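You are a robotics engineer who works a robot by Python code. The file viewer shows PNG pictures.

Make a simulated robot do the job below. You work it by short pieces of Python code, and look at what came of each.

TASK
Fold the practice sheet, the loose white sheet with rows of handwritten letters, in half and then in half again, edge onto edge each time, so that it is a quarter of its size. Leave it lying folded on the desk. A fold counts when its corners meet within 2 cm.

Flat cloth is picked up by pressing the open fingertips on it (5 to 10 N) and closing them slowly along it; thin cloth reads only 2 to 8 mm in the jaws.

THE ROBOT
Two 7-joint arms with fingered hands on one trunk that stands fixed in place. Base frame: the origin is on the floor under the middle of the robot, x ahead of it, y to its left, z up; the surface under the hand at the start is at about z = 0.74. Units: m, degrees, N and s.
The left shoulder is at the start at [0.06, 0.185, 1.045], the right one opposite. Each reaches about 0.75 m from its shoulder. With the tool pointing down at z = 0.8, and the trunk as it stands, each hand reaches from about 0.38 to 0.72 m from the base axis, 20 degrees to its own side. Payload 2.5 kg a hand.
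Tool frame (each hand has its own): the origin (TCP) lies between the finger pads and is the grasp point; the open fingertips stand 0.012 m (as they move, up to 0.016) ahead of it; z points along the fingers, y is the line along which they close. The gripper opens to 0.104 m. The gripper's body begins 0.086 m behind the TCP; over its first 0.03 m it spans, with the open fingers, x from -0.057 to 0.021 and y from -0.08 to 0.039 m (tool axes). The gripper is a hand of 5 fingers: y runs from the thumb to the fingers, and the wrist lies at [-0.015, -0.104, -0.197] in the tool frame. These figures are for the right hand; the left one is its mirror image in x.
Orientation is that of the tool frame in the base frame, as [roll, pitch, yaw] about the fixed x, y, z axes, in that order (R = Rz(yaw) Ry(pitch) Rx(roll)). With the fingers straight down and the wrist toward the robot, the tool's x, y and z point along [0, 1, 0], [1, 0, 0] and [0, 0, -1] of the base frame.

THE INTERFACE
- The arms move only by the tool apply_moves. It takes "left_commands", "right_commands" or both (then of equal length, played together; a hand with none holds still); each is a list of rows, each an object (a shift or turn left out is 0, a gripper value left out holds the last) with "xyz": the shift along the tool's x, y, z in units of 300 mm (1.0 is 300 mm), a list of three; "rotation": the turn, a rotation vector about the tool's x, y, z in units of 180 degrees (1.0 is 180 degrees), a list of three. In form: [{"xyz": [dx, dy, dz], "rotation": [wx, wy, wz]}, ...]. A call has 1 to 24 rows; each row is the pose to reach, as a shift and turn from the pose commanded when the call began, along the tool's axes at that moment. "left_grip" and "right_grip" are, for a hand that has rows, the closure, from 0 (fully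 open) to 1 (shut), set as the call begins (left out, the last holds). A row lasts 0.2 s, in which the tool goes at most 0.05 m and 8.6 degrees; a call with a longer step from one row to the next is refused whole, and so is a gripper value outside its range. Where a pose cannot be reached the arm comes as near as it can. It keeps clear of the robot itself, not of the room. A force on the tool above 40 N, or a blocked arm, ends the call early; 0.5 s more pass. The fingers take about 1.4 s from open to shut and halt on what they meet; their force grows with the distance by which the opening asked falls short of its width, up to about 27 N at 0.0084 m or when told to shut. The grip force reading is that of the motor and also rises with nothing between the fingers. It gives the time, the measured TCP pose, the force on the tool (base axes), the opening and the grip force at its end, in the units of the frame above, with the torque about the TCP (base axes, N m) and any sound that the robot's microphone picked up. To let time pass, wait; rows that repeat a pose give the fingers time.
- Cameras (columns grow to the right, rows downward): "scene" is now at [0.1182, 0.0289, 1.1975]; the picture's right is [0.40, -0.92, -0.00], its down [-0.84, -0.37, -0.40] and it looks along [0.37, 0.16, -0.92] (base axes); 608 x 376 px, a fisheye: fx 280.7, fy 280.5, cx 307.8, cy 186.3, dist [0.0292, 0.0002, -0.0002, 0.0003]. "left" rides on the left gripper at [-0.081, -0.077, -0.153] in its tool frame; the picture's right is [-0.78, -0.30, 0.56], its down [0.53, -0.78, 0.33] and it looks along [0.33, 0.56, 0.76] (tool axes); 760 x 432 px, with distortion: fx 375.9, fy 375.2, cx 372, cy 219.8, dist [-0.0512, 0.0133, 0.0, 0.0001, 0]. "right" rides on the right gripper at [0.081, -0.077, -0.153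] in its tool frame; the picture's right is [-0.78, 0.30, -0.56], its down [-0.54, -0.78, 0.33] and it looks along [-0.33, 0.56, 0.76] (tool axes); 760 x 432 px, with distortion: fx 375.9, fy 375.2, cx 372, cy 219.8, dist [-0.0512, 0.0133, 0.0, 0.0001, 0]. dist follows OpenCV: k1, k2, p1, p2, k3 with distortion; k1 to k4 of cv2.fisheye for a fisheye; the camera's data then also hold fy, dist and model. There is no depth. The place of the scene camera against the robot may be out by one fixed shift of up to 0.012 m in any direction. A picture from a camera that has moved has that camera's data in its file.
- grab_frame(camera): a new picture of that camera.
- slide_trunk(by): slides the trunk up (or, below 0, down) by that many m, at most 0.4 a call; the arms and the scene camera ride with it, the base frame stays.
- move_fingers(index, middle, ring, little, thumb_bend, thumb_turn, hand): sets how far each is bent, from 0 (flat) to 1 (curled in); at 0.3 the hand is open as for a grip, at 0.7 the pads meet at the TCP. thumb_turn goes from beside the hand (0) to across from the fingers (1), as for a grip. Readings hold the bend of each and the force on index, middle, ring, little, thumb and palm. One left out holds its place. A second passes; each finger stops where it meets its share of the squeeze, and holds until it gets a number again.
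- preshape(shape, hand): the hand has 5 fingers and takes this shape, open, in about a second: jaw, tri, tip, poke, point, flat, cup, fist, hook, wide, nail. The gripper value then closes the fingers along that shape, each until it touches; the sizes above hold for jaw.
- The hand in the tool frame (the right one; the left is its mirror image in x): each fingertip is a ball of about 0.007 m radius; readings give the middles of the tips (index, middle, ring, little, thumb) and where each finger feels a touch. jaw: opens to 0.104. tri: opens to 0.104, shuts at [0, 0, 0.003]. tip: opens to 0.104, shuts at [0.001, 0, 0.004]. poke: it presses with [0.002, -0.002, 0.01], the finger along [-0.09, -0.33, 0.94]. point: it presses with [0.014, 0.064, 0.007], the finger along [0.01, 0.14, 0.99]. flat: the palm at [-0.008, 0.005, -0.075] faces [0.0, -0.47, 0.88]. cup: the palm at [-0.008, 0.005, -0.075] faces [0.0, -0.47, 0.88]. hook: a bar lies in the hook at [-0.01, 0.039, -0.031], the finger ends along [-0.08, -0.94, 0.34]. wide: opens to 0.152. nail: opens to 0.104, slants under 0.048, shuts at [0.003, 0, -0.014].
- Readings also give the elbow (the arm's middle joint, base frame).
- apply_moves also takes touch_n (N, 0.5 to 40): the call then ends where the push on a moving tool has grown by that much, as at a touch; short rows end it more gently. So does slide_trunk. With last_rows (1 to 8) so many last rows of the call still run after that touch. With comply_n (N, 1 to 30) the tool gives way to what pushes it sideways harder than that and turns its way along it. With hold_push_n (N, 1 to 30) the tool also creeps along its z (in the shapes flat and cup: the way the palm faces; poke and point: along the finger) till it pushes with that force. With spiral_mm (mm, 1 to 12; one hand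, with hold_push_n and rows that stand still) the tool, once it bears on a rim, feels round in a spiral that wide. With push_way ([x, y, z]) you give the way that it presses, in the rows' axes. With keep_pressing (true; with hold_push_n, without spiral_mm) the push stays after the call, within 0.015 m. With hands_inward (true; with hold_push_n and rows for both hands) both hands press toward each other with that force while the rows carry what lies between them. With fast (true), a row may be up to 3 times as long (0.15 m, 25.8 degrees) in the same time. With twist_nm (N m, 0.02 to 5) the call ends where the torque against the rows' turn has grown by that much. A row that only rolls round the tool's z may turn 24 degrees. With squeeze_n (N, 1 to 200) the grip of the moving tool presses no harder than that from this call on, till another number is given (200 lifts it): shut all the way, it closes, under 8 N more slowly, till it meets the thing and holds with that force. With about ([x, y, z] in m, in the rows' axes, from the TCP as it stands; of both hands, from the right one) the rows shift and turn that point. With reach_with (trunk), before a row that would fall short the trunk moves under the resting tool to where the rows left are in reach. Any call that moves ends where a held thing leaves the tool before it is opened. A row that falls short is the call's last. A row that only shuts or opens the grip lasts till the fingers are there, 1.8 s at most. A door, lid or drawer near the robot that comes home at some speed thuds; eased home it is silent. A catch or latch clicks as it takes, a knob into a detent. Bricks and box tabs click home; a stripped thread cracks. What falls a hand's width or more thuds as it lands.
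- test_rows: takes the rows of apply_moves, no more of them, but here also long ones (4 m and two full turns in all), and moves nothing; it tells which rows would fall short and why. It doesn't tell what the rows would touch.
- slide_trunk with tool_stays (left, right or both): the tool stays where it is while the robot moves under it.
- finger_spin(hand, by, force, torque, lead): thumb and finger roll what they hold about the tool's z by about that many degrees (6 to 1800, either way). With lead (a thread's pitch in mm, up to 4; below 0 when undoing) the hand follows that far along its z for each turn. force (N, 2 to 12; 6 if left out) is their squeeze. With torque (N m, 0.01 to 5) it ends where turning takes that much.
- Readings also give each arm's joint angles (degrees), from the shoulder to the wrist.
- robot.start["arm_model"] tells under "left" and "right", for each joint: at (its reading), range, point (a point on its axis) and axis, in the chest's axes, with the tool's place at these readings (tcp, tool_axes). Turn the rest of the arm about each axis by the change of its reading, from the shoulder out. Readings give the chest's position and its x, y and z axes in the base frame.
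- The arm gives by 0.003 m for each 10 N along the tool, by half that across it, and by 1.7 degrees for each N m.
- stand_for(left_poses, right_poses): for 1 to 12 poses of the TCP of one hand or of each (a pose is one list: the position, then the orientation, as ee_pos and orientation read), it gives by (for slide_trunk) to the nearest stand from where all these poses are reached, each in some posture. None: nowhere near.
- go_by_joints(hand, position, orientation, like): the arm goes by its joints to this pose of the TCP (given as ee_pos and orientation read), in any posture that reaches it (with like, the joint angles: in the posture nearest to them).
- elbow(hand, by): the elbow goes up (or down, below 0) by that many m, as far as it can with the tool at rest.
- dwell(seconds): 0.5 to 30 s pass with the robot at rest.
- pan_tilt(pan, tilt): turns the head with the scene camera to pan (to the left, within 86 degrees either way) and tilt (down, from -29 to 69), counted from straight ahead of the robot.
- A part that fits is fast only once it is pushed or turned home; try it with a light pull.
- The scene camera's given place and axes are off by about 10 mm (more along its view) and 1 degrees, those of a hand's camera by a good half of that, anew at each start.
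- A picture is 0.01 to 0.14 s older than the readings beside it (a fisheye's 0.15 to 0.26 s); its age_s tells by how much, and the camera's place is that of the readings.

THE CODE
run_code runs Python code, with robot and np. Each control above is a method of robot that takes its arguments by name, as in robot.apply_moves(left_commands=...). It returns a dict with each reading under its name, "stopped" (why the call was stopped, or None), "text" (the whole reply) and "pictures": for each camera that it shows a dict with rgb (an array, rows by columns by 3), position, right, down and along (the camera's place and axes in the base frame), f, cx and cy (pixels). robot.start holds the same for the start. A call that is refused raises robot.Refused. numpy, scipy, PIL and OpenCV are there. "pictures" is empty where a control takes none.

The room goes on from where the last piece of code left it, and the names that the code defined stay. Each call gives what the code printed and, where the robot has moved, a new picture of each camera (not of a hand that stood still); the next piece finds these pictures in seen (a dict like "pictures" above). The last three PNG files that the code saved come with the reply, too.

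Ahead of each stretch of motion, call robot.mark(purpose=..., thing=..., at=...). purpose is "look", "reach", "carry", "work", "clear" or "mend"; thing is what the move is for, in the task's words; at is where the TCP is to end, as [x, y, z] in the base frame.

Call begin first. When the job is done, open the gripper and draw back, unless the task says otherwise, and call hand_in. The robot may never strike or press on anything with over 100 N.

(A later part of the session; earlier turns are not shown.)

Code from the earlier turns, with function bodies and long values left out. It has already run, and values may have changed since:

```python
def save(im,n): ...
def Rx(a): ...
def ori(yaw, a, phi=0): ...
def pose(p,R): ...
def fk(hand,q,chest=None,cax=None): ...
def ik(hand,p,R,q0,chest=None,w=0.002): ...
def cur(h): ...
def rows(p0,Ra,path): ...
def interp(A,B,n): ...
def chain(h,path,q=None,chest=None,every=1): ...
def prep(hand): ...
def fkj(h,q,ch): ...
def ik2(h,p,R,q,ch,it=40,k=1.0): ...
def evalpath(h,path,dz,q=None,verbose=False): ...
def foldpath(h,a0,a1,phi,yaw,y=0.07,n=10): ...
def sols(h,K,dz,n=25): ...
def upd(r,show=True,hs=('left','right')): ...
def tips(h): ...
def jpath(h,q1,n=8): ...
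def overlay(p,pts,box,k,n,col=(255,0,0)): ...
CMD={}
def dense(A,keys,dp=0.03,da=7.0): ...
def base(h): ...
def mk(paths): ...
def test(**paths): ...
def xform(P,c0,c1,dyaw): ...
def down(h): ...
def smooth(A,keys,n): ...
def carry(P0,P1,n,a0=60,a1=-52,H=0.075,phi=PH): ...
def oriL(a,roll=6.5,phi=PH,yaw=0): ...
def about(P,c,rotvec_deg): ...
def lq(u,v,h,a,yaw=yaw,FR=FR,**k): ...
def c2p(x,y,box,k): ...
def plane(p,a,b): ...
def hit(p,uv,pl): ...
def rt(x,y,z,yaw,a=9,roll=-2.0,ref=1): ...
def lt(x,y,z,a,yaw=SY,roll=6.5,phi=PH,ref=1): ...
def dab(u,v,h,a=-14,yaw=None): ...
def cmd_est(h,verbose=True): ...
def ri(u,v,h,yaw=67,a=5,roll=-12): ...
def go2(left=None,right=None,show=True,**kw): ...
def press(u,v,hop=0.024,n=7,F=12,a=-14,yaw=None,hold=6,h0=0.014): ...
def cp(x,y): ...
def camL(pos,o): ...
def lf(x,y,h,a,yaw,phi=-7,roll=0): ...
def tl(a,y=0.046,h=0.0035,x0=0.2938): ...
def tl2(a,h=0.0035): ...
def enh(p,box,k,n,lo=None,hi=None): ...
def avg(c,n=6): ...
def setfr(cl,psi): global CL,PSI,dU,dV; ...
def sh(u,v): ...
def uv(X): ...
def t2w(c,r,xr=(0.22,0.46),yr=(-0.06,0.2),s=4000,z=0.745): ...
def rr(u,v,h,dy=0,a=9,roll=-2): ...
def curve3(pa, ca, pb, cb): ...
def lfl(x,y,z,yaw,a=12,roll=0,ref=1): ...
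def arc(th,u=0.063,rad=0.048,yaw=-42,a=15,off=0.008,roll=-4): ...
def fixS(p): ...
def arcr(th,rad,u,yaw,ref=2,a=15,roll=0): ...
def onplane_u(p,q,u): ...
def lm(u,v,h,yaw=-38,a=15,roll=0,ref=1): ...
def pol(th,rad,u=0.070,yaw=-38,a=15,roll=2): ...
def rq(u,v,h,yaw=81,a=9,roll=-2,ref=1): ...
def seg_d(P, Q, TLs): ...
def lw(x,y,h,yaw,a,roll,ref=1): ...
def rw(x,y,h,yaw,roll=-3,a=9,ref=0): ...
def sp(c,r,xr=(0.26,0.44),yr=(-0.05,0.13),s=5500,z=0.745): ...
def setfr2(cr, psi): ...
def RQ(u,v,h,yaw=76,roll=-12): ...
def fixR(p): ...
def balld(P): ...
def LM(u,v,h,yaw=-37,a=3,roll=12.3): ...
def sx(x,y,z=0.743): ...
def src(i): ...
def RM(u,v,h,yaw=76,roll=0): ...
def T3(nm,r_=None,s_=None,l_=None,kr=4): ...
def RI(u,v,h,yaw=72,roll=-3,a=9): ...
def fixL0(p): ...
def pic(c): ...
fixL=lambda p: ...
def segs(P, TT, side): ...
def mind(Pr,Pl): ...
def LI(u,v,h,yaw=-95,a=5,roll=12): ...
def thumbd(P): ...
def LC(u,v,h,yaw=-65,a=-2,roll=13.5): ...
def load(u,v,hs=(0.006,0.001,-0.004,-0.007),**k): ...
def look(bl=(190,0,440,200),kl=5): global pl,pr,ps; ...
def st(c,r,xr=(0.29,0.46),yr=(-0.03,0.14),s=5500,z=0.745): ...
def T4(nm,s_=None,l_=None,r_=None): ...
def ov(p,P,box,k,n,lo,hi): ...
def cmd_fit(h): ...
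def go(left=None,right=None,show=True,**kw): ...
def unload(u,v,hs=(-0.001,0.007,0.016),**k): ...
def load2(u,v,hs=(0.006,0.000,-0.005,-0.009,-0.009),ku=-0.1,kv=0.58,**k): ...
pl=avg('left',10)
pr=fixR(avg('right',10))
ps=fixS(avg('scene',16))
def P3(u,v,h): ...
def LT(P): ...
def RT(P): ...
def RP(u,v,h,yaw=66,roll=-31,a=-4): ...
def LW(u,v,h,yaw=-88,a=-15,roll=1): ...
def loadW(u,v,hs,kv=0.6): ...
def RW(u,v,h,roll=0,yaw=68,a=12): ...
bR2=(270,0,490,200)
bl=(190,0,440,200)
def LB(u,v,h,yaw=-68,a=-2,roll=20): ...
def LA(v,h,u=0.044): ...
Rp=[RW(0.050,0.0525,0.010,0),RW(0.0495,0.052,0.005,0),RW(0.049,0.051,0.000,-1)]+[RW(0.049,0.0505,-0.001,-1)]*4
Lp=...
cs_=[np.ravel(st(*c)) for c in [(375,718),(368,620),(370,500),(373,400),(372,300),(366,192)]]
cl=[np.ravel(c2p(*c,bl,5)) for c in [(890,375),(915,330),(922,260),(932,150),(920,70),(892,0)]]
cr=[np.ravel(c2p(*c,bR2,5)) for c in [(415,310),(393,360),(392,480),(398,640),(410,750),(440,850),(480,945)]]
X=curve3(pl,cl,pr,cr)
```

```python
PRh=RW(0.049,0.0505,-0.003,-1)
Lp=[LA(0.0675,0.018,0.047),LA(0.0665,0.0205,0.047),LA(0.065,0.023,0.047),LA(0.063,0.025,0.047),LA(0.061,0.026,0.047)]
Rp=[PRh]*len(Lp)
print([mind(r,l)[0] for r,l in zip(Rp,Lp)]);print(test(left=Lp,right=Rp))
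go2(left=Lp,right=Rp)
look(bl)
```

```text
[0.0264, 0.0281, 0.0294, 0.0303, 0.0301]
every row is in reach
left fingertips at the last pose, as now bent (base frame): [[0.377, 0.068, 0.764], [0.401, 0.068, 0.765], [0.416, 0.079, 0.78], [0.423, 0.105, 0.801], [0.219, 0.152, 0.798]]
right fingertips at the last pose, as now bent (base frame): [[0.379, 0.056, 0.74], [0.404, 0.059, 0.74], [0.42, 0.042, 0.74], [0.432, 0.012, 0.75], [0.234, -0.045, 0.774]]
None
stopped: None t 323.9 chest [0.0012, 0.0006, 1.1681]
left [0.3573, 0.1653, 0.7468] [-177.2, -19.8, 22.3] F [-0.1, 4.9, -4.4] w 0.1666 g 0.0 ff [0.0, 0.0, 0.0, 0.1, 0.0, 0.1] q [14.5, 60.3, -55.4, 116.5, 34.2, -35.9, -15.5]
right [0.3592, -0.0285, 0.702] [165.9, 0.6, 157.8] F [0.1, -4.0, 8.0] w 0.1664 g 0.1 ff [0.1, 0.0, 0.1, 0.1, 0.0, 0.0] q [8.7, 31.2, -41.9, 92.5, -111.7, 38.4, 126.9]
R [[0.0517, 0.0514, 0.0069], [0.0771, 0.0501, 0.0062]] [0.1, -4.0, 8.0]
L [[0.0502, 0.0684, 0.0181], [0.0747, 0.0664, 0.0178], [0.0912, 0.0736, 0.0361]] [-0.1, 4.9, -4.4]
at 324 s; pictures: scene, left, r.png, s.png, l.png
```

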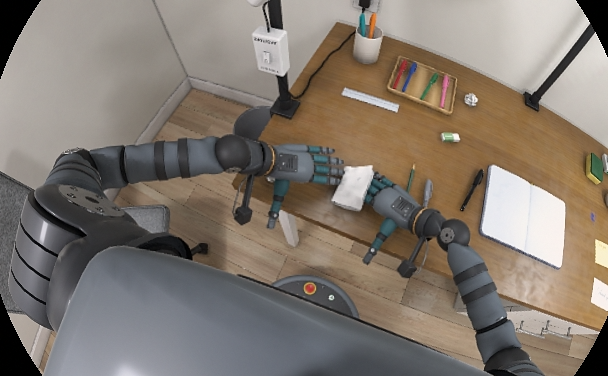

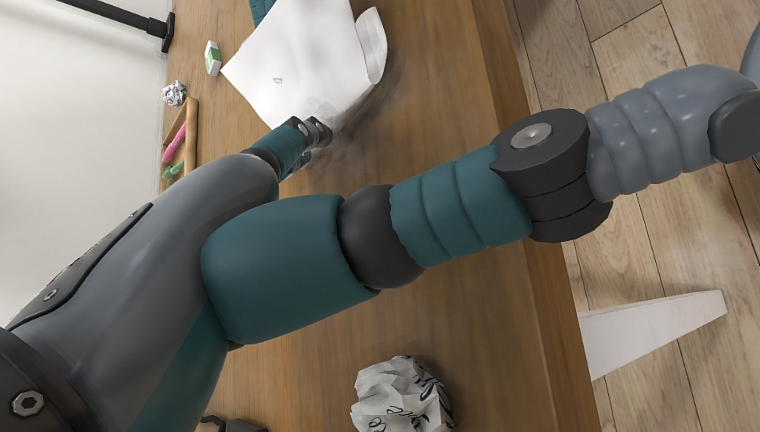

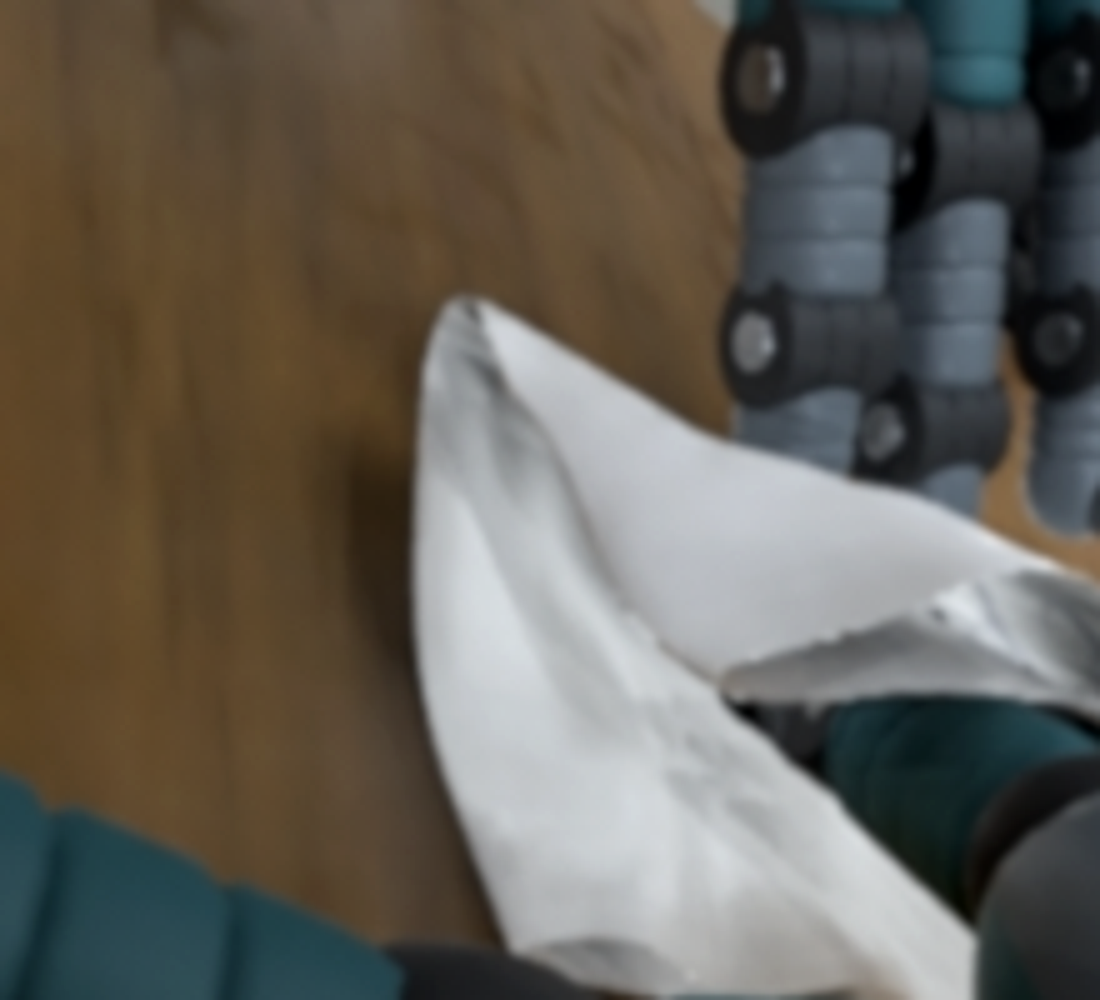

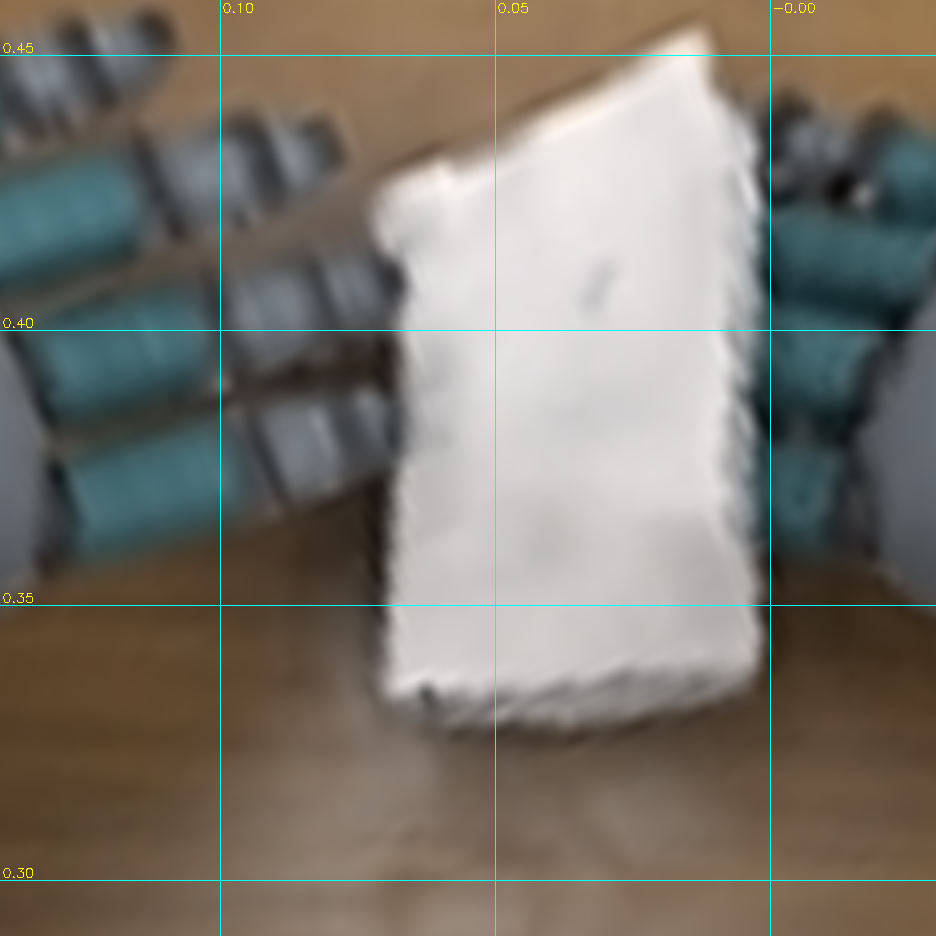

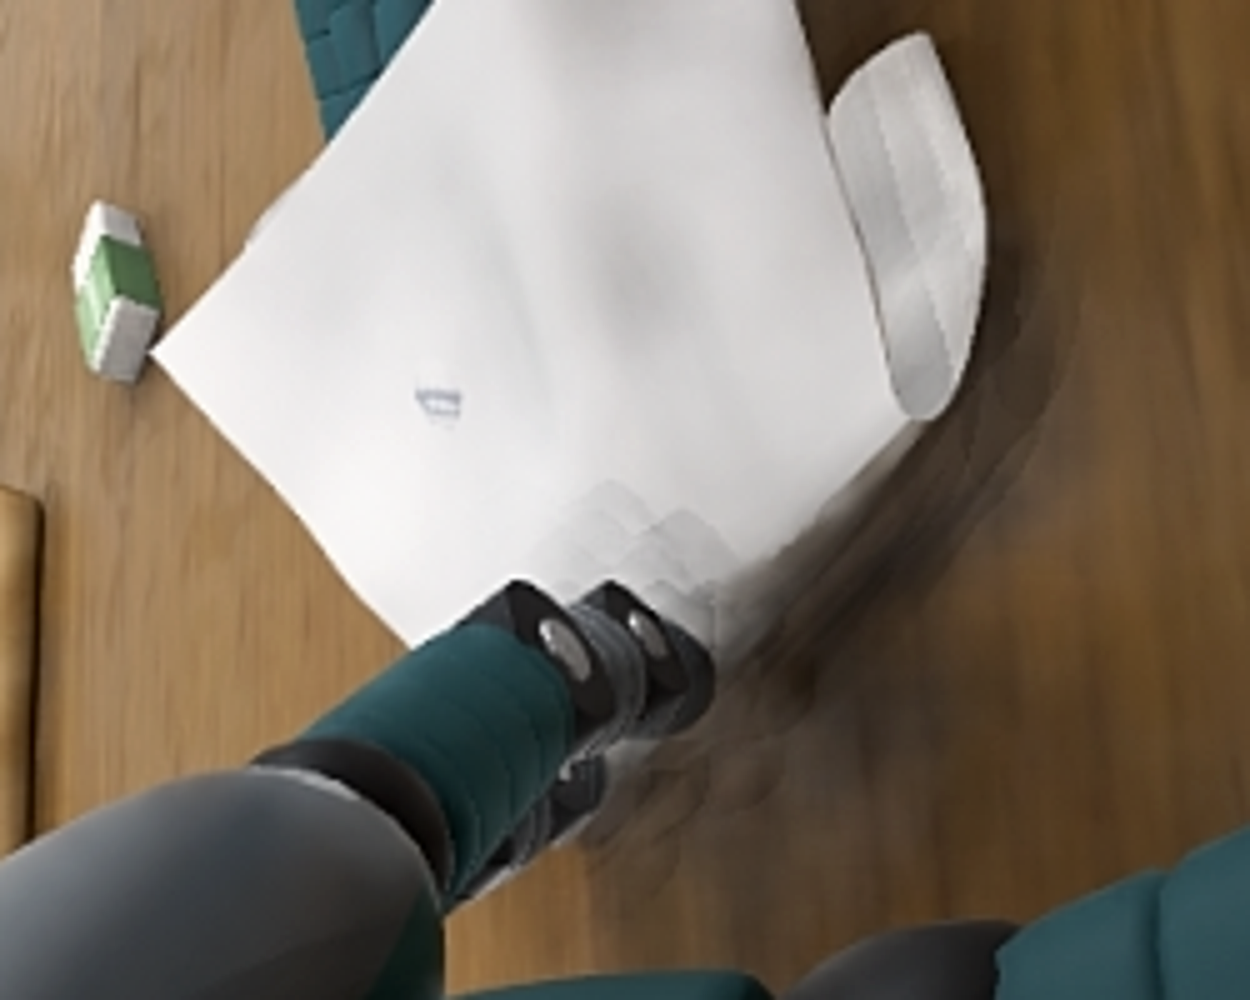

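```python
Lp=[LA(0.067,0.022,0.047),LA(0.073,0.018,0.047),LA(0.080,0.016,0.046),LA(0.088,0.017,0.044),LA(0.094,0.022,0.040),LA(0.097,0.028,0.036)]
Rp=[PRh]*2+[RW(0.049,0.0505,-0.001,-1)]*4
go2(left=Lp,right=Rp);PRh=Rp[-1]
look(bl)
```

```text
stopped: stopped in row 6 (left hand): the held thing left the tool; the commanded pose is now the measured one t 325.4 chest [0.0016, 0.0006, 1.168]
left [0.352, 0.1879, 0.7402] [-178.3, -19.7, 22.1] F [-0.2, 0.3, 0.0] w 0.1673 g 0.0 ff [0.0, 0.0, 0.1, 0.0, 0.0, 0.0] q [13.5, 64.8, -56.5, 114.6, 38.0, -28.5, -18.7]
right [0.3599, -0.026, 0.7041] [166.0, 0.6, 157.8] F [1.0, 0.1, 2.9] w 0.1655 g 0.1 ff [0.1, 0.0, 0.1, 0.0, 0.0, 0.0] q [8.7, 31.2, -41.9, 93.0, -112.5, 38.8, 127.9]
stopped: None t 326.1 chest [0.0016, 0.0016, 1.1685]
left [0.3418, 0.1965, 0.7525] [-177.6, -20.2, 21.8] F [-0.2, -0.1, -0.3] w 0.1673 g 0.2 ff [0.0, 0.0, 0.1, 0.0, 0.0, 0.0] q [11.6, 68.6, -55.2, 118.1, 36.9, -28.2, -16.6]
right [0.3601, -0.0286, 0.7039] [166.7, 1.2, 158.1] F [-1.3, -0.9, 7.7] w 0.1657 g 0.0 ff [0.1, 0.0, 0.0, 0.1, 0.1, 0.0] q [9.2, 31.1, -42.1, 93.1, -114.0, 39.4, 128.9]
R [[0.0513, 0.0517, 0.006], [0.0772, 0.0519, 0.0072]] [-1.3, -0.9, 7.7]
L [[0.0368, 0.0966, 0.0275], [0.0609, 0.0943, 0.0289], [0.0781, 0.1059, 0.0426]] [-0.2, -0.1, -0.3]
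at 326 s; pictures: scene, left, r.png, s.png, l.png
```

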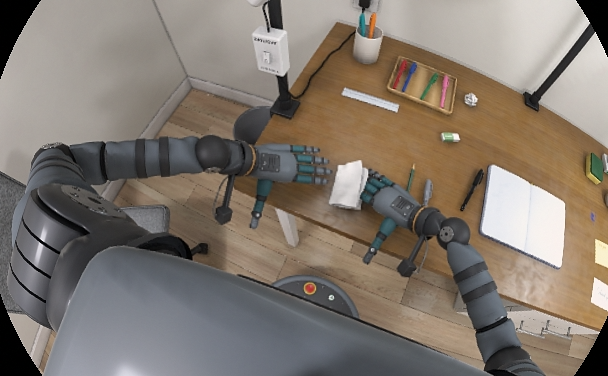

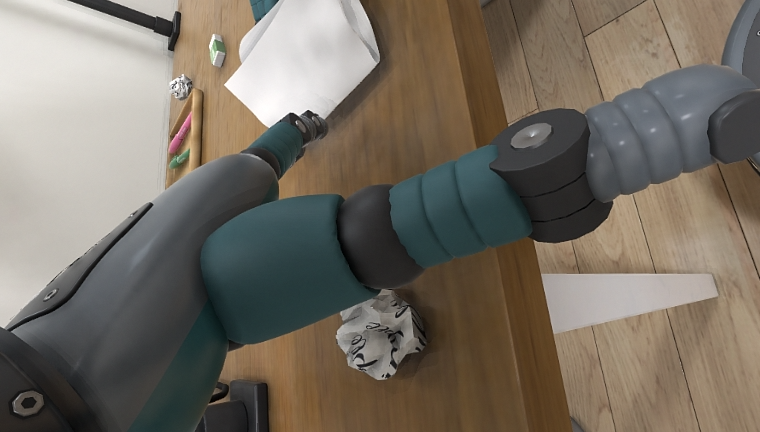

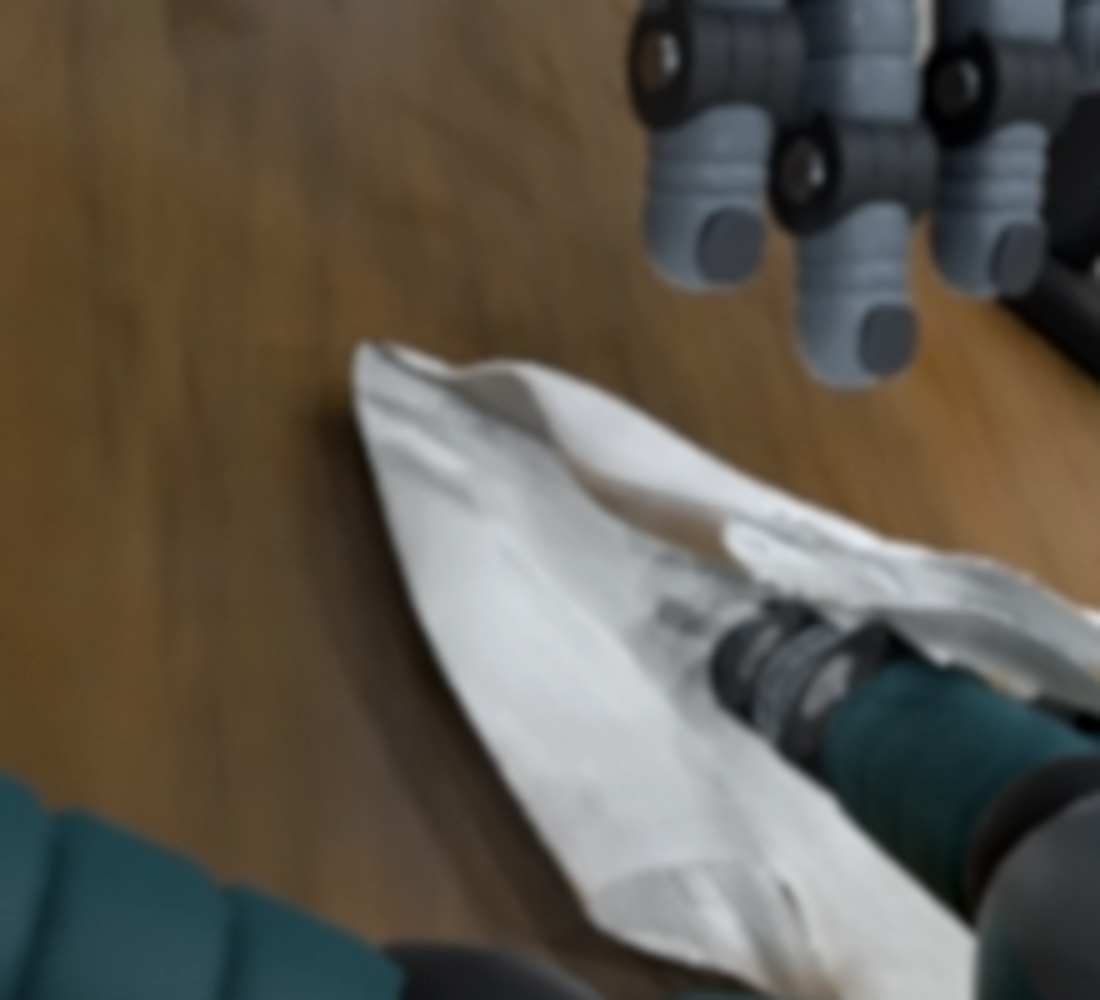

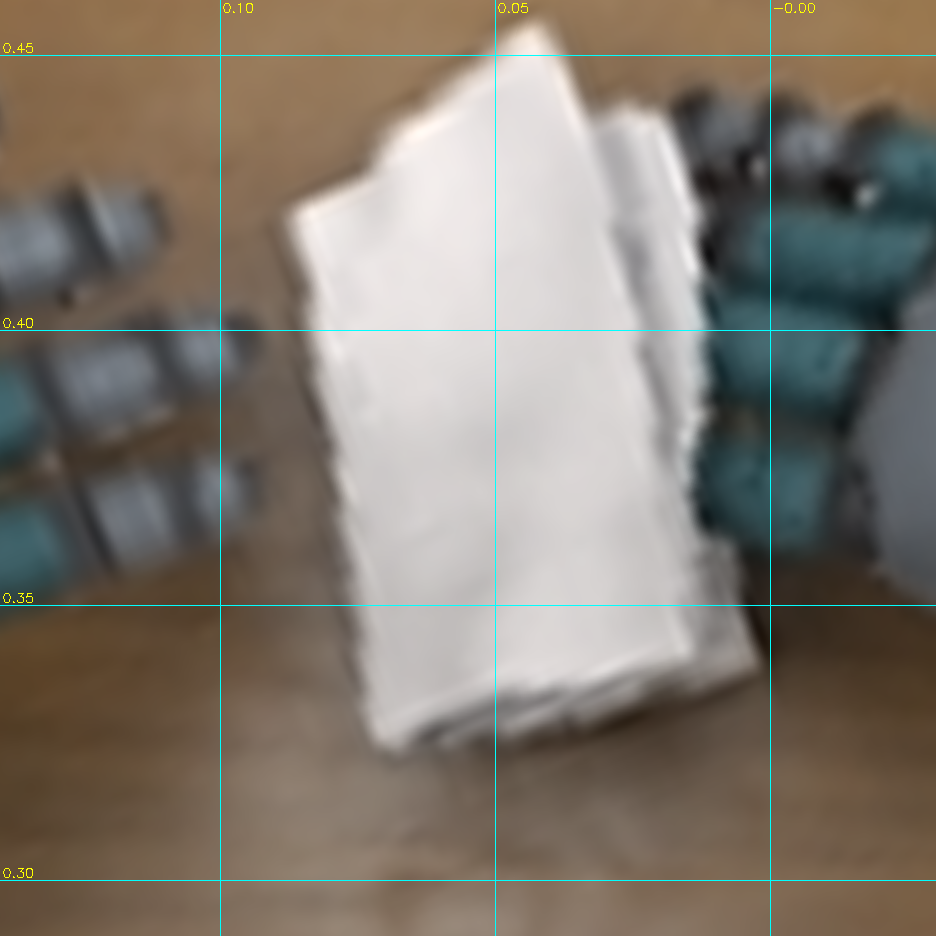

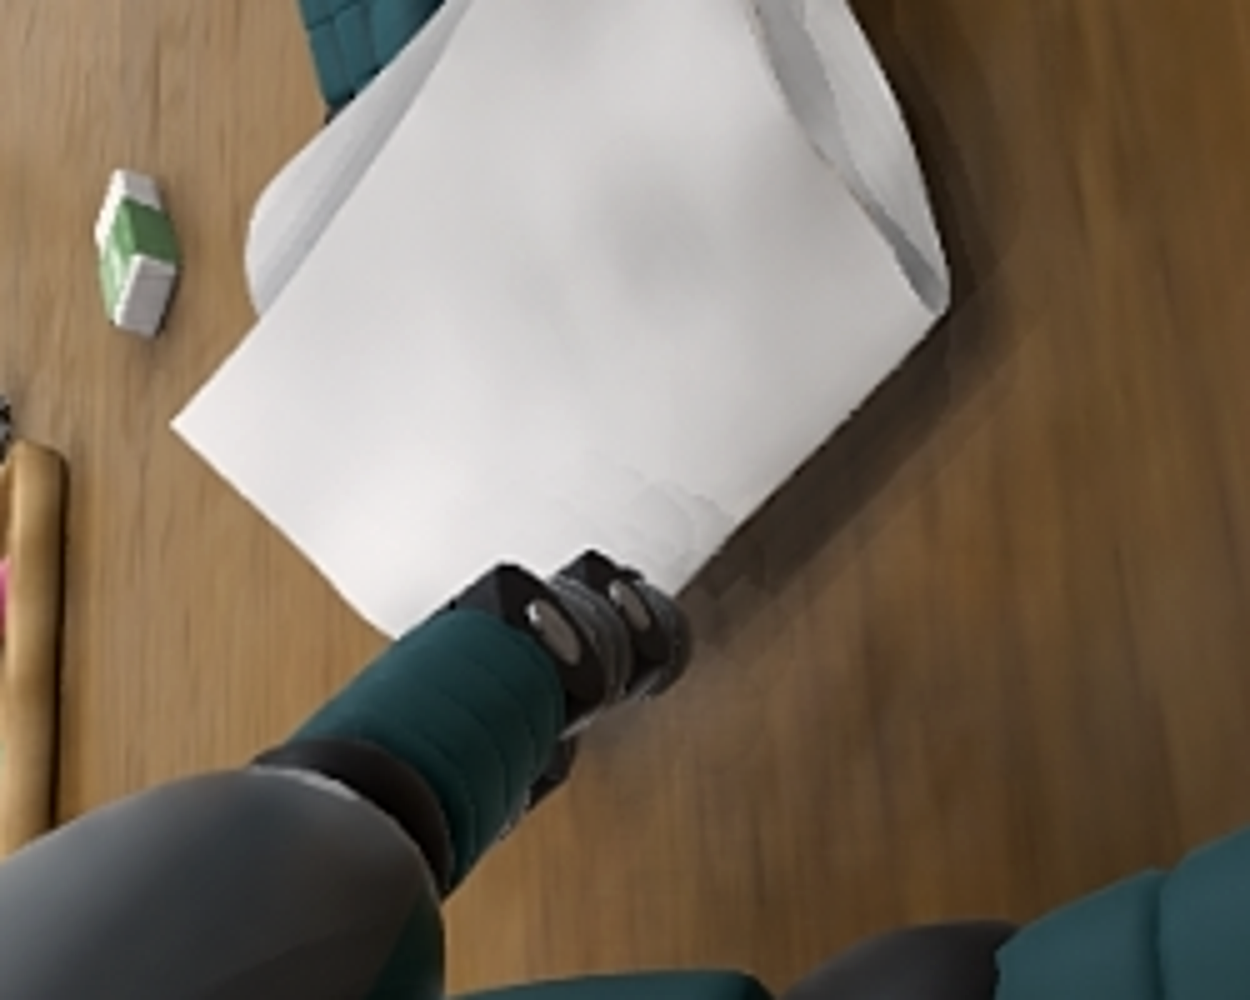

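```python
A_=T4('apex',s_=(380,748),l_=(942,310),r_=(368,345))
B_=T4('CR',s_=(758,668),r_=(590,918))
C_=T4('CL',s_=(690,655),r_=(725,525))
print('CL-CR',np.linalg.norm(B_-C_))
T4('LL',s_=(540,22),l_=(172,426))
cl=[np.ravel(c2p(*c,bl,5)) for c in [(942,310),(850,420),(760,512),(680,592)]]
cs_=[np.ravel(st(*c)) for c in [(378,748),(355,620),(337,500),(318,400),(305,300),(285,215)]]
X=curve3(pl,cl,ps,cs_);print('fold');print(np.round(np.c_[uv(X[:,:3]),X[:,3]],4))
enh(pl,(190,0,440,200),5,'l.png',20,255)
save(np.clip(pl['rgb'],0,255).astype(np.uint8)[:200,200:450],'t.png')
```

```text
apex [-0.0041  0.0725  0.0092] [array([ 0.1, -0.5]), array([ 0.8, -1. ]), array([-1.2, -0.2])]
CR [0.0029 0.0019 0.0084] [array([ 0.6, -0.5]), array([-3.2, -1.6])]
CL [-0.0056  0.0163  0.0395] [array([ 0.5, -0.4]), array([-2.8, -1.3])]
CL-CR 0.03529411440694742
LL [0.092  0.0322 0.0619] [array([-0.3, -0.7]), array([ 1.4, -1.9])]
fold
[[-0.0035  0.0728  0.0094  0.1258]
 [ 0.0145  0.074   0.0094  0.1024]
 [ 0.0324  0.0747  0.0106  0.0061]
 [ 0.0493  0.0757  0.0122  0.0007]]
at 326 s; pictures: l.png, t.png
```

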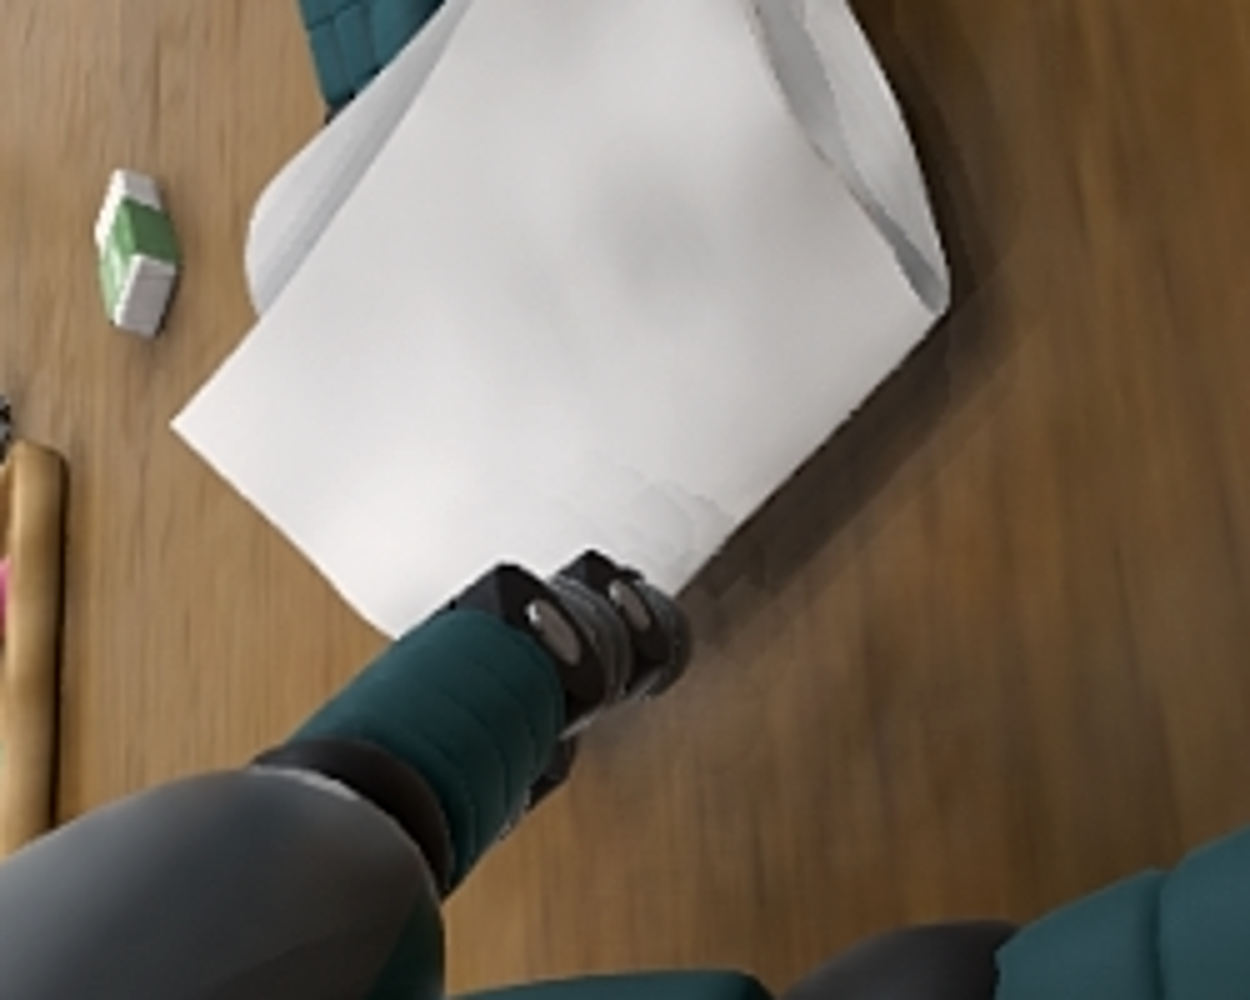

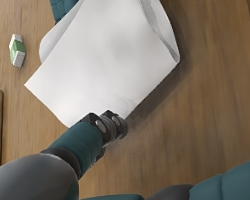

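```python
def onpl3(p,q,A,B):
    d=B-A;n=np.cross(d,[0,0,1.]);n/=np.linalg.norm(n);return hit(p,q,(n,A))
print('bottom')
U=np.array([uv(onpl3(pr,c2p(*c,bR2,5),A_,B_))[0] for c in [(366,345),(353,375),(365,440),(388,525),(420,620),(470,715),(530,815),(590,918)]]);print(np.round(U,4));print(np.round(np.degrees(np.arctan2(np.diff(U[:,2]),-np.diff(U[:,1])))))
print('top')
U=np.array([uv(onpl3(pr,c2p(*c,bR2,5),A_,C_))[0] for c in [(372,343),(410,365),(450,378),(505,372),(535,400),(575,465),(620,490),(725,522)]]);print(np.round(U,4));print(np.round(np.degrees(np.arctan2(np.diff(U[:,2]),-np.diff(U[:,1])))))
enh(pl,(320,0,400,80),12,'l.png',60,255)
```

```text
bottom
[[-0.0041  0.0719  0.0096]
 [-0.0039  0.0705  0.0067]
 [-0.0031  0.0626  0.0051]
 [-0.0021  0.0517  0.0041]
 [-0.0008  0.0395  0.0036]
 [ 0.0005  0.0263  0.0052]
 [ 0.0018  0.0129  0.0076]
 [ 0.0031  0.0002  0.0096]]
[-64. -11.  -6.  -2.   7.  10.   9.]
top
[[-0.0042  0.0711  0.0105]
 [-0.0044  0.0631  0.0145]
 [-0.0046  0.0563  0.0188]
 [-0.0047  0.0501  0.0251]
 [-0.0049  0.0438  0.0272]
 [-0.0052  0.0333  0.029 ]
 [-0.0054  0.0266  0.0325]
 [-0.0057  0.0148  0.0405]]
[26. 32. 46. 19. 10. 27. 34.]
at 326 s; pictures: l.png
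```

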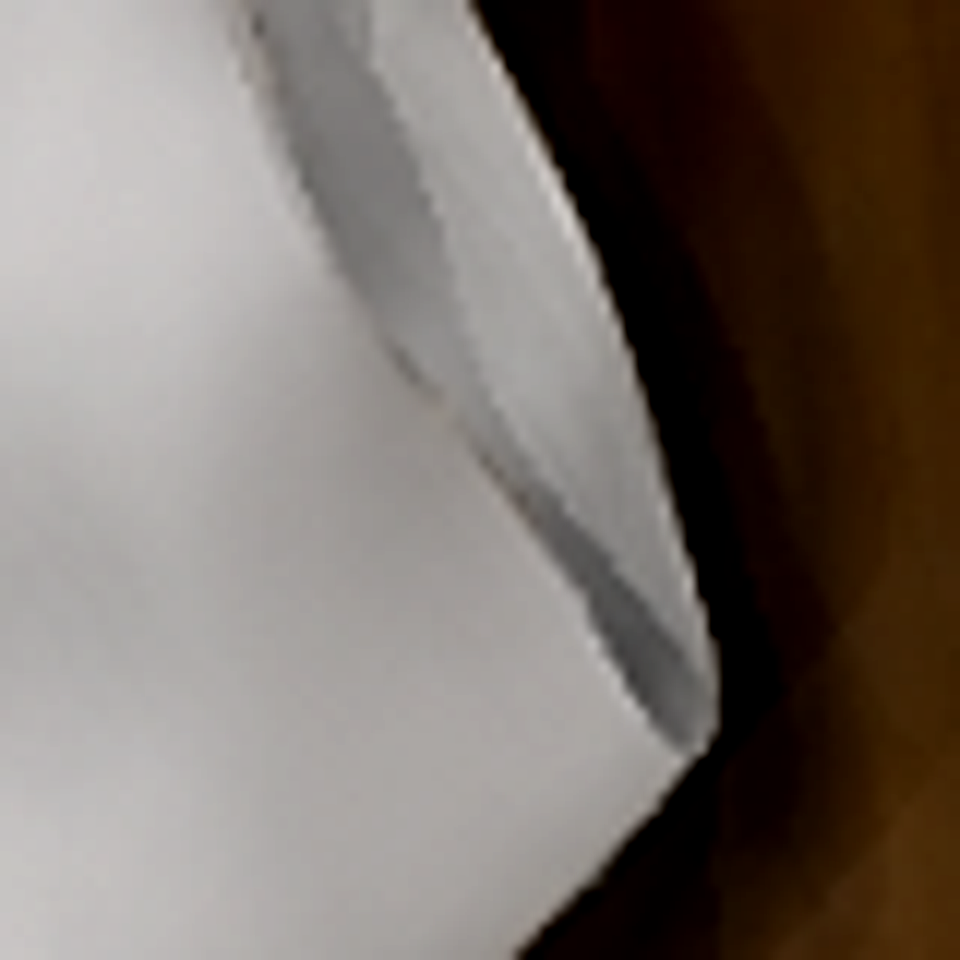

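```python
def LD(u,v,h,yaw=-60,a=-2,roll=16): return LC(u-0.1*max(0,0.008-h),v+0.55*max(0,0.008-h),h,yaw,a,roll)
u0,v0=0.046,0.0735
Lp=[LD(0.040,0.088,0.030,-65,-2,19),LD(0.044,0.078,0.028,-62),LD(u0,v0,0.021),LD(u0,v0,0.014),LD(u0,v0,0.008),LD(u0,v0,0.004),LD(u0,v0,0.002)]
Rp=[PRh]*5+[RW(0.0495,0.051,0.003,-1),RW(0.050,0.050,0.008,-1)]
Rw=[RW(0.0505,0.046,0.0105,0),RW(0.051,0.038,0.011,0),RW(0.052,0.028,0.012,1),RW(0.053,0.017,0.013,1),RW(0.054,0.005,0.015,1),RW(0.055,-0.008,0.017,1),RW(0.056,-0.022,0.019,1),RW(0.058,-0.034,0.026,-1,70)]
Rp+=Rw;Lp+=[Lp[-1]]*len(Rw)
print(min(mind(r,l)[0] for r,l in zip(Rp,Lp)));print(test(left=Lp,right=Rp))
robot.mark(purpose='clear',thing='practice sheet',at=[float(x) for x in Rp[-1][0]])
go2(left=Lp,right=Rp);PLh=Lp[-1];PRh=Rp[-1]
look(bl)
```

```text
0.0235
every row is in reach
left fingertips at the last pose, as now bent (base frame): [[0.373, 0.08, 0.742], [0.398, 0.085, 0.741], [0.412, 0.1, 0.754], [0.416, 0.127, 0.773], [0.208, 0.145, 0.782]]
right fingertips at the last pose, as now bent (base frame): [[0.399, -0.025, 0.768], [0.424, -0.022, 0.768], [0.44, -0.039, 0.768], [0.453, -0.068, 0.778], [0.257, -0.132, 0.803]]
None
stopped: stopped in row 15 (right hand): the held thing left the tool; the commanded pose is now the measured one t 329.4 chest [0.0016, -0.0002, 1.1681]
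left [0.3422, 0.1711, 0.7284] [-179.2, -16.4, 30.1] F [0.1, 0.7, 2.0] w 0.168 g 0.0 ff [0.0, 0.0, 0.0, 0.1, 0.0, 0.0] q [7.5, 59.8, -52.1, 115.0, 28.4, -32.8, -6.3]
right [0.3707, -0.0948, 0.721] [168.1, -0.7, 158.5] F [0.1, -0.4, 0.3] w 0.1648 g 0.0 ff [0.0, 0.0, 0.0, 0.1, 0.0, 0.0] q [10.1, 39.4, -37.0, 92.9, -100.1, 45.0, 121.0]
stopped: None t 331.3 chest [0.0014, -0.0006, 1.1682]
left [0.3409, 0.1712, 0.7268] [-178.9, -16.5, 30.1] F [0.5, -0.3, 4.7] w 0.1686 g 0.1 ff [0.0, 0.0, 0.0, 0.0, 0.0, 0.0] q [7.4, 59.6, -52.1, 115.1, 27.9, -33.2, -6.1]
right [0.3797, -0.1133, 0.7284] [167.1, 0.1, 160.0] F [0.0, -0.5, 0.0] w 0.1648 g 0.1 ff [0.0, 0.1, 0.0, 0.1, 0.0, 0.1] q [10.7, 41.2, -34.9, 91.0, -93.9, 47.0, 114.1]
R [[0.0582, -0.0369, 0.0277], [0.0846, -0.0349, 0.0284]] [0.0, -0.5, 0.0]
L [[0.048, 0.0737, 0.008], [0.0734, 0.0743, 0.0075], [0.0877, 0.09, 0.0174]] [0.5, -0.3, 4.7]
at 331 s; pictures: scene, right, left, r.png, s.png, l.png
```

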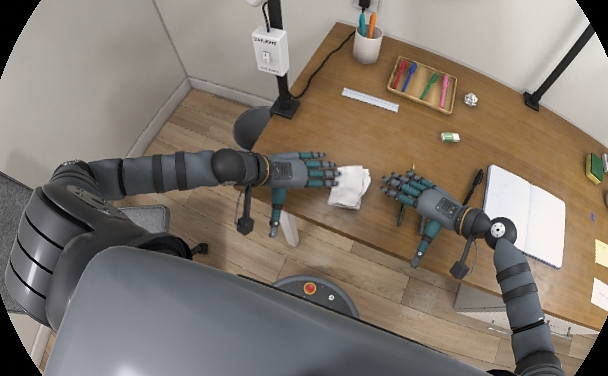

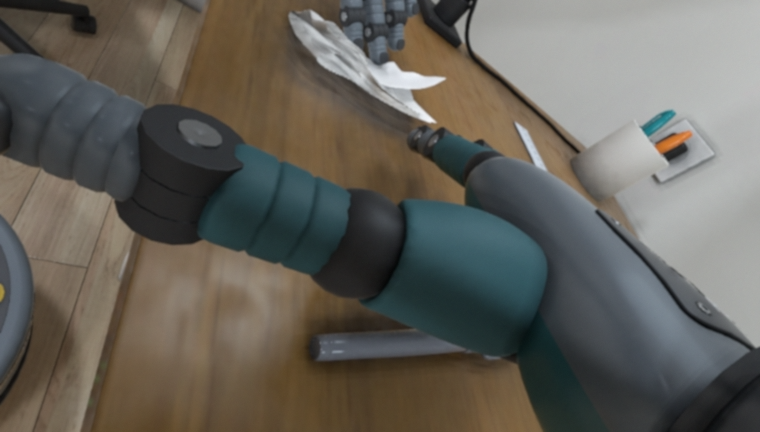

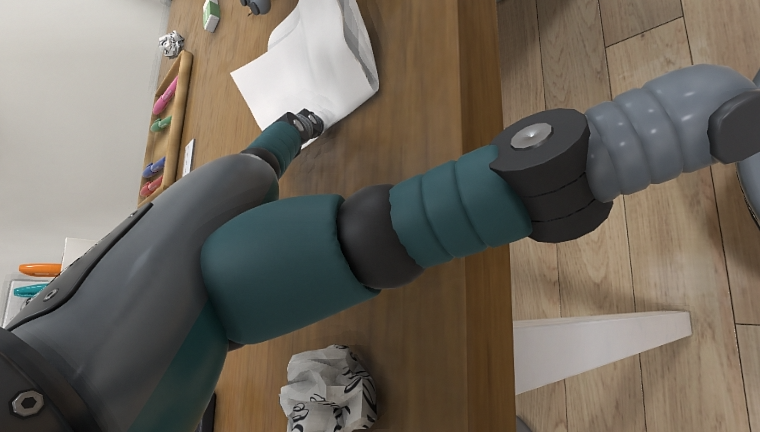

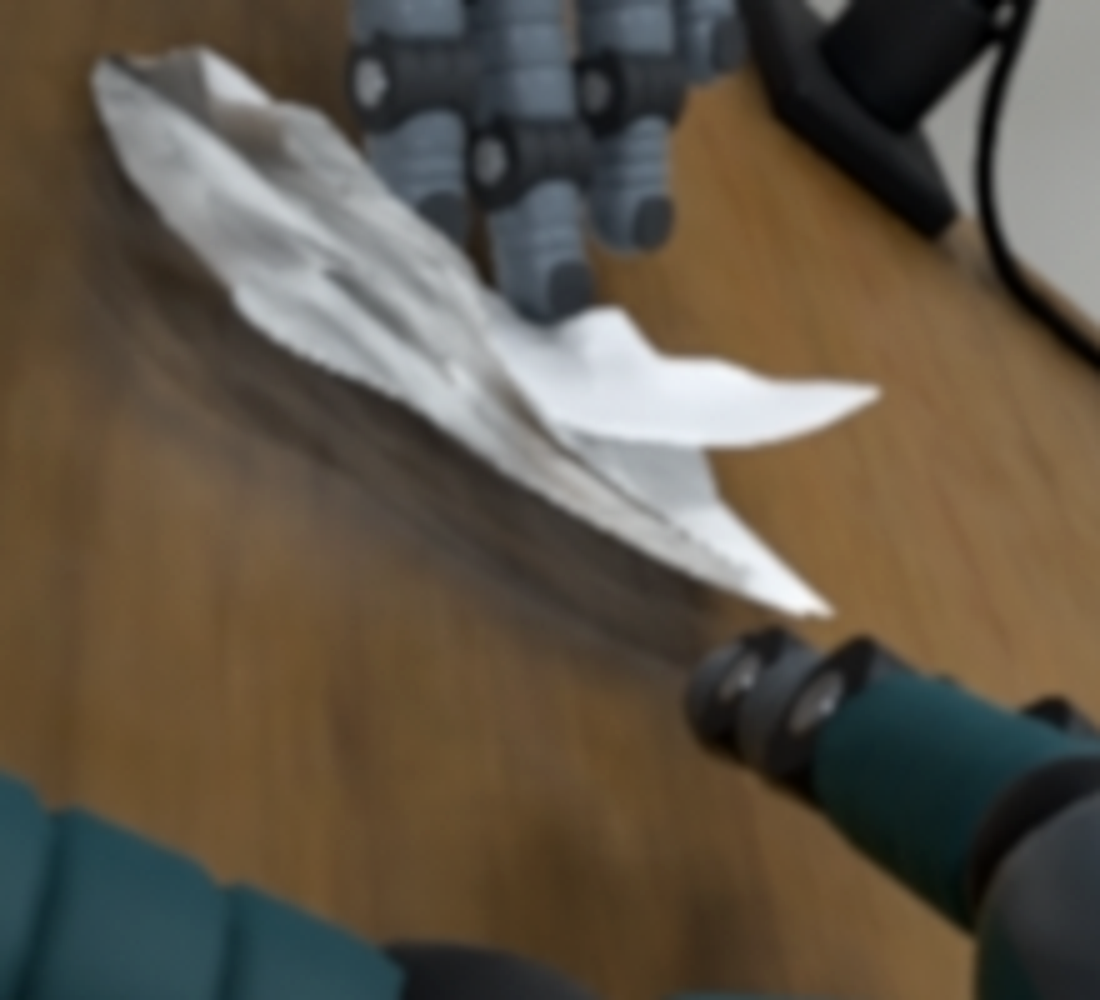

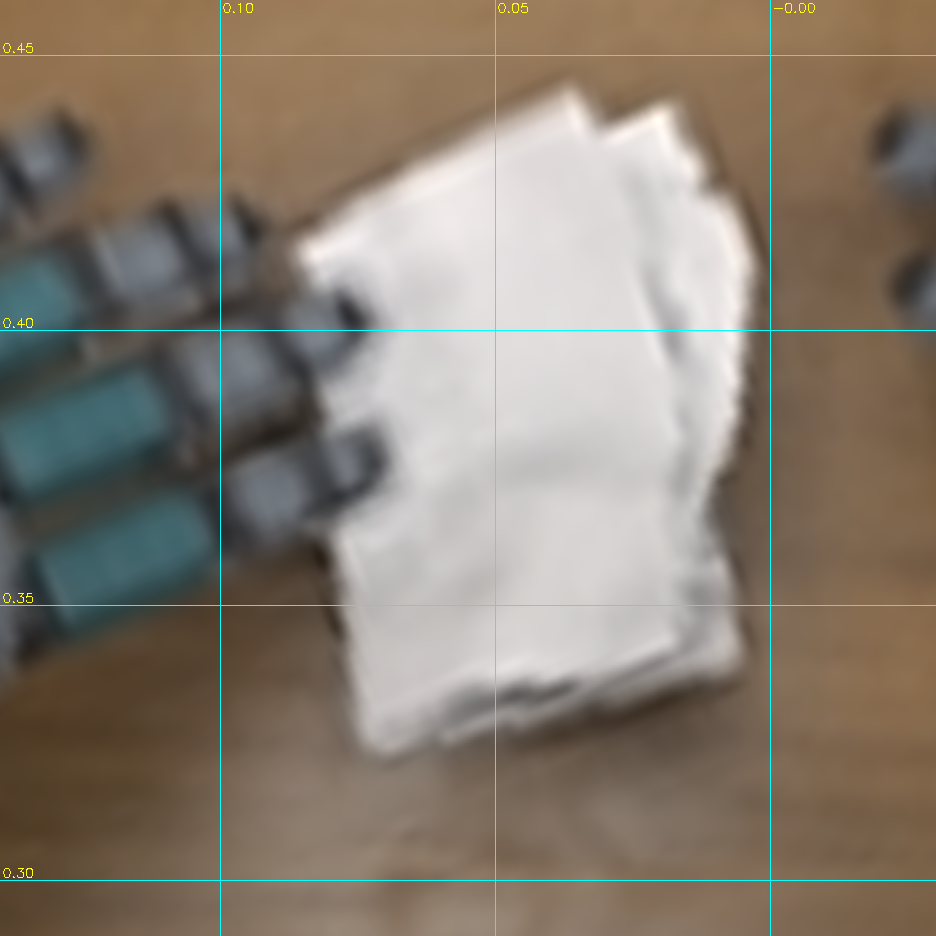

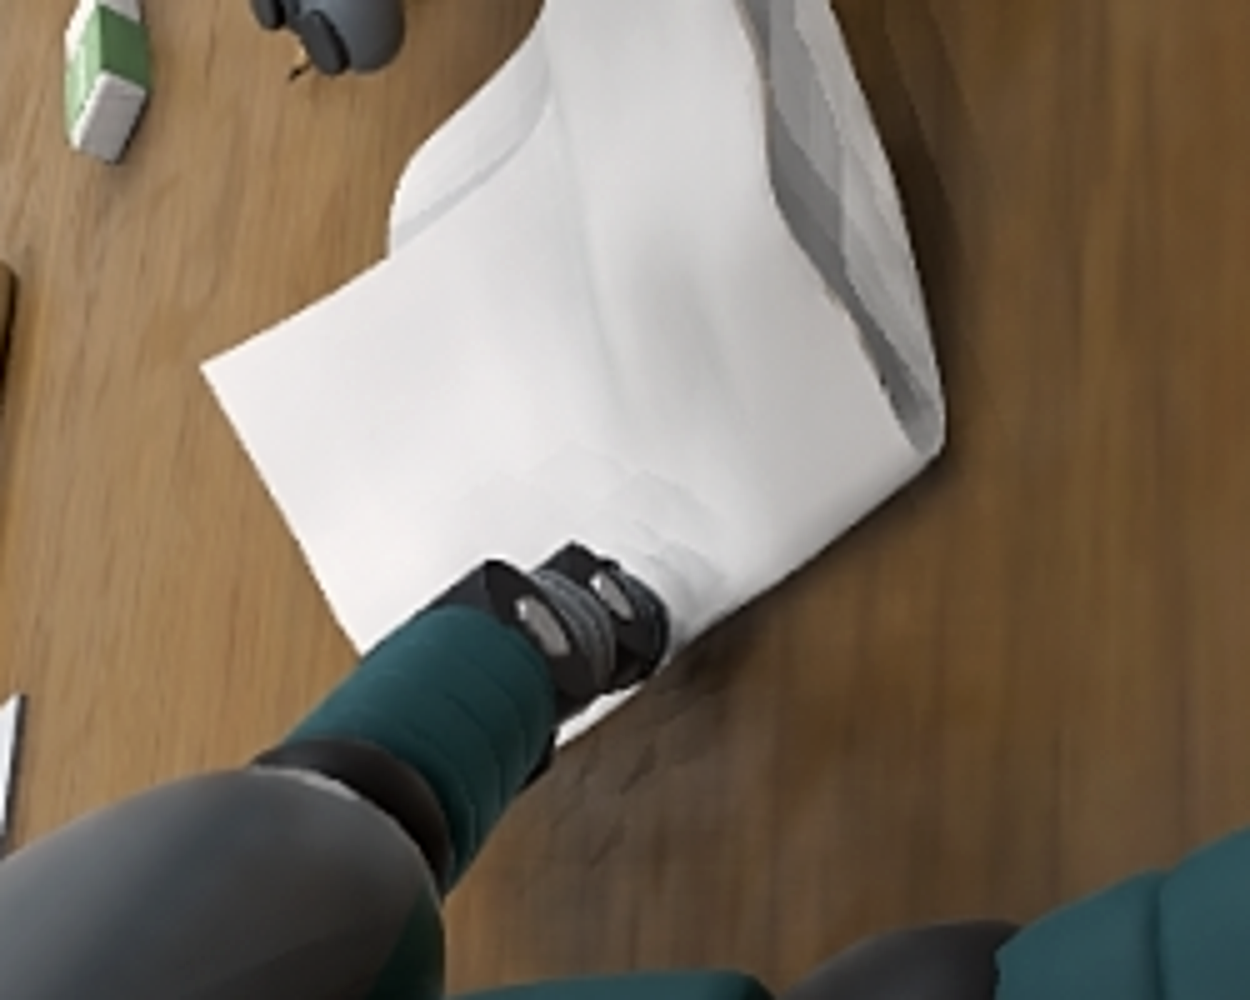

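```python
Lp=[LD(u0,v0,0.006),LD(u0,v0,0.012),LD(u0,v0+0.002,0.020),LD(0.042,0.081,0.031),LD(0.034,0.089,0.042),LD(0.028,0.094,0.048)]
Rp=smooth(PRh,[RW(0.064,-0.030,0.040,-5,73,11),RW(0.070,-0.026,0.048,-8,76,10)],len(Lp))
robot.mark(purpose='clear',thing='practice sheet',at=[float(x) for x in Lp[-1][0]])
go2(left=Lp,right=Rp)
bl=(170,0,420,200);bR2=(250,0,470,200)
look(bl)
```

```text
stopped: stopped in row 5 (left hand): the held thing left the tool; the commanded pose is now the measured one t 332.6 chest [0.002, -0.0001, 1.1667]
left [0.339, 0.1714, 0.7426] [-177.9, -16.3, 29.8] F [0.6, -0.6, -0.8] w 0.1674 g 0.0 ff [0.0, 0.1, 0.0, 0.0, 0.0, 0.0] q [8.4, 61.4, -51.4, 118.8, 29.2, -36.8, -5.4]
right [0.391, -0.1115, 0.7426] [168.0, 4.2, 162.6] F [0.3, -0.3, 0.0] w 0.1648 g 0.0 ff [0.0, 0.0, 0.1, 0.0, 0.0, 0.0] q [12.9, 42.0, -35.7, 93.7, -97.0, 47.7, 115.0]
stopped: None t 333.7 chest [0.0018, 0.0004, 1.1666]
left [0.319, 0.1858, 0.7691] [-178.5, -15.5, 30.3] F [-0.3, 0.0, 0.4] w 0.1674 g 0.1 ff [0.1, 0.2, 0.0, 0.0, 0.1, 0.0] q [4.5, 70.1, -48.7, 126.1, 29.9, -34.4, -0.9]
right [0.4023, -0.1065, 0.7529] [169.4, 7.6, 165.8] F [0.3, 0.5, 0.0] w 0.1648 g 0.1 ff [0.0, 0.0, 0.0, 0.0, 0.1, 0.1] q [16.3, 41.5, -37.0, 94.4, -99.5, 49.7, 114.9]
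R [[0.0695, -0.0273, 0.0471], [0.0953, -0.0226, 0.0501]] [0.3, 0.5, 0.0]
L [[0.0284, 0.0913, 0.048], [0.0528, 0.0928, 0.0462], [0.0686, 0.1073, 0.0586]] [-0.3, 0.0, 0.4]
at 334 s; pictures: scene, right, left, r.png, s.png, l.png
```

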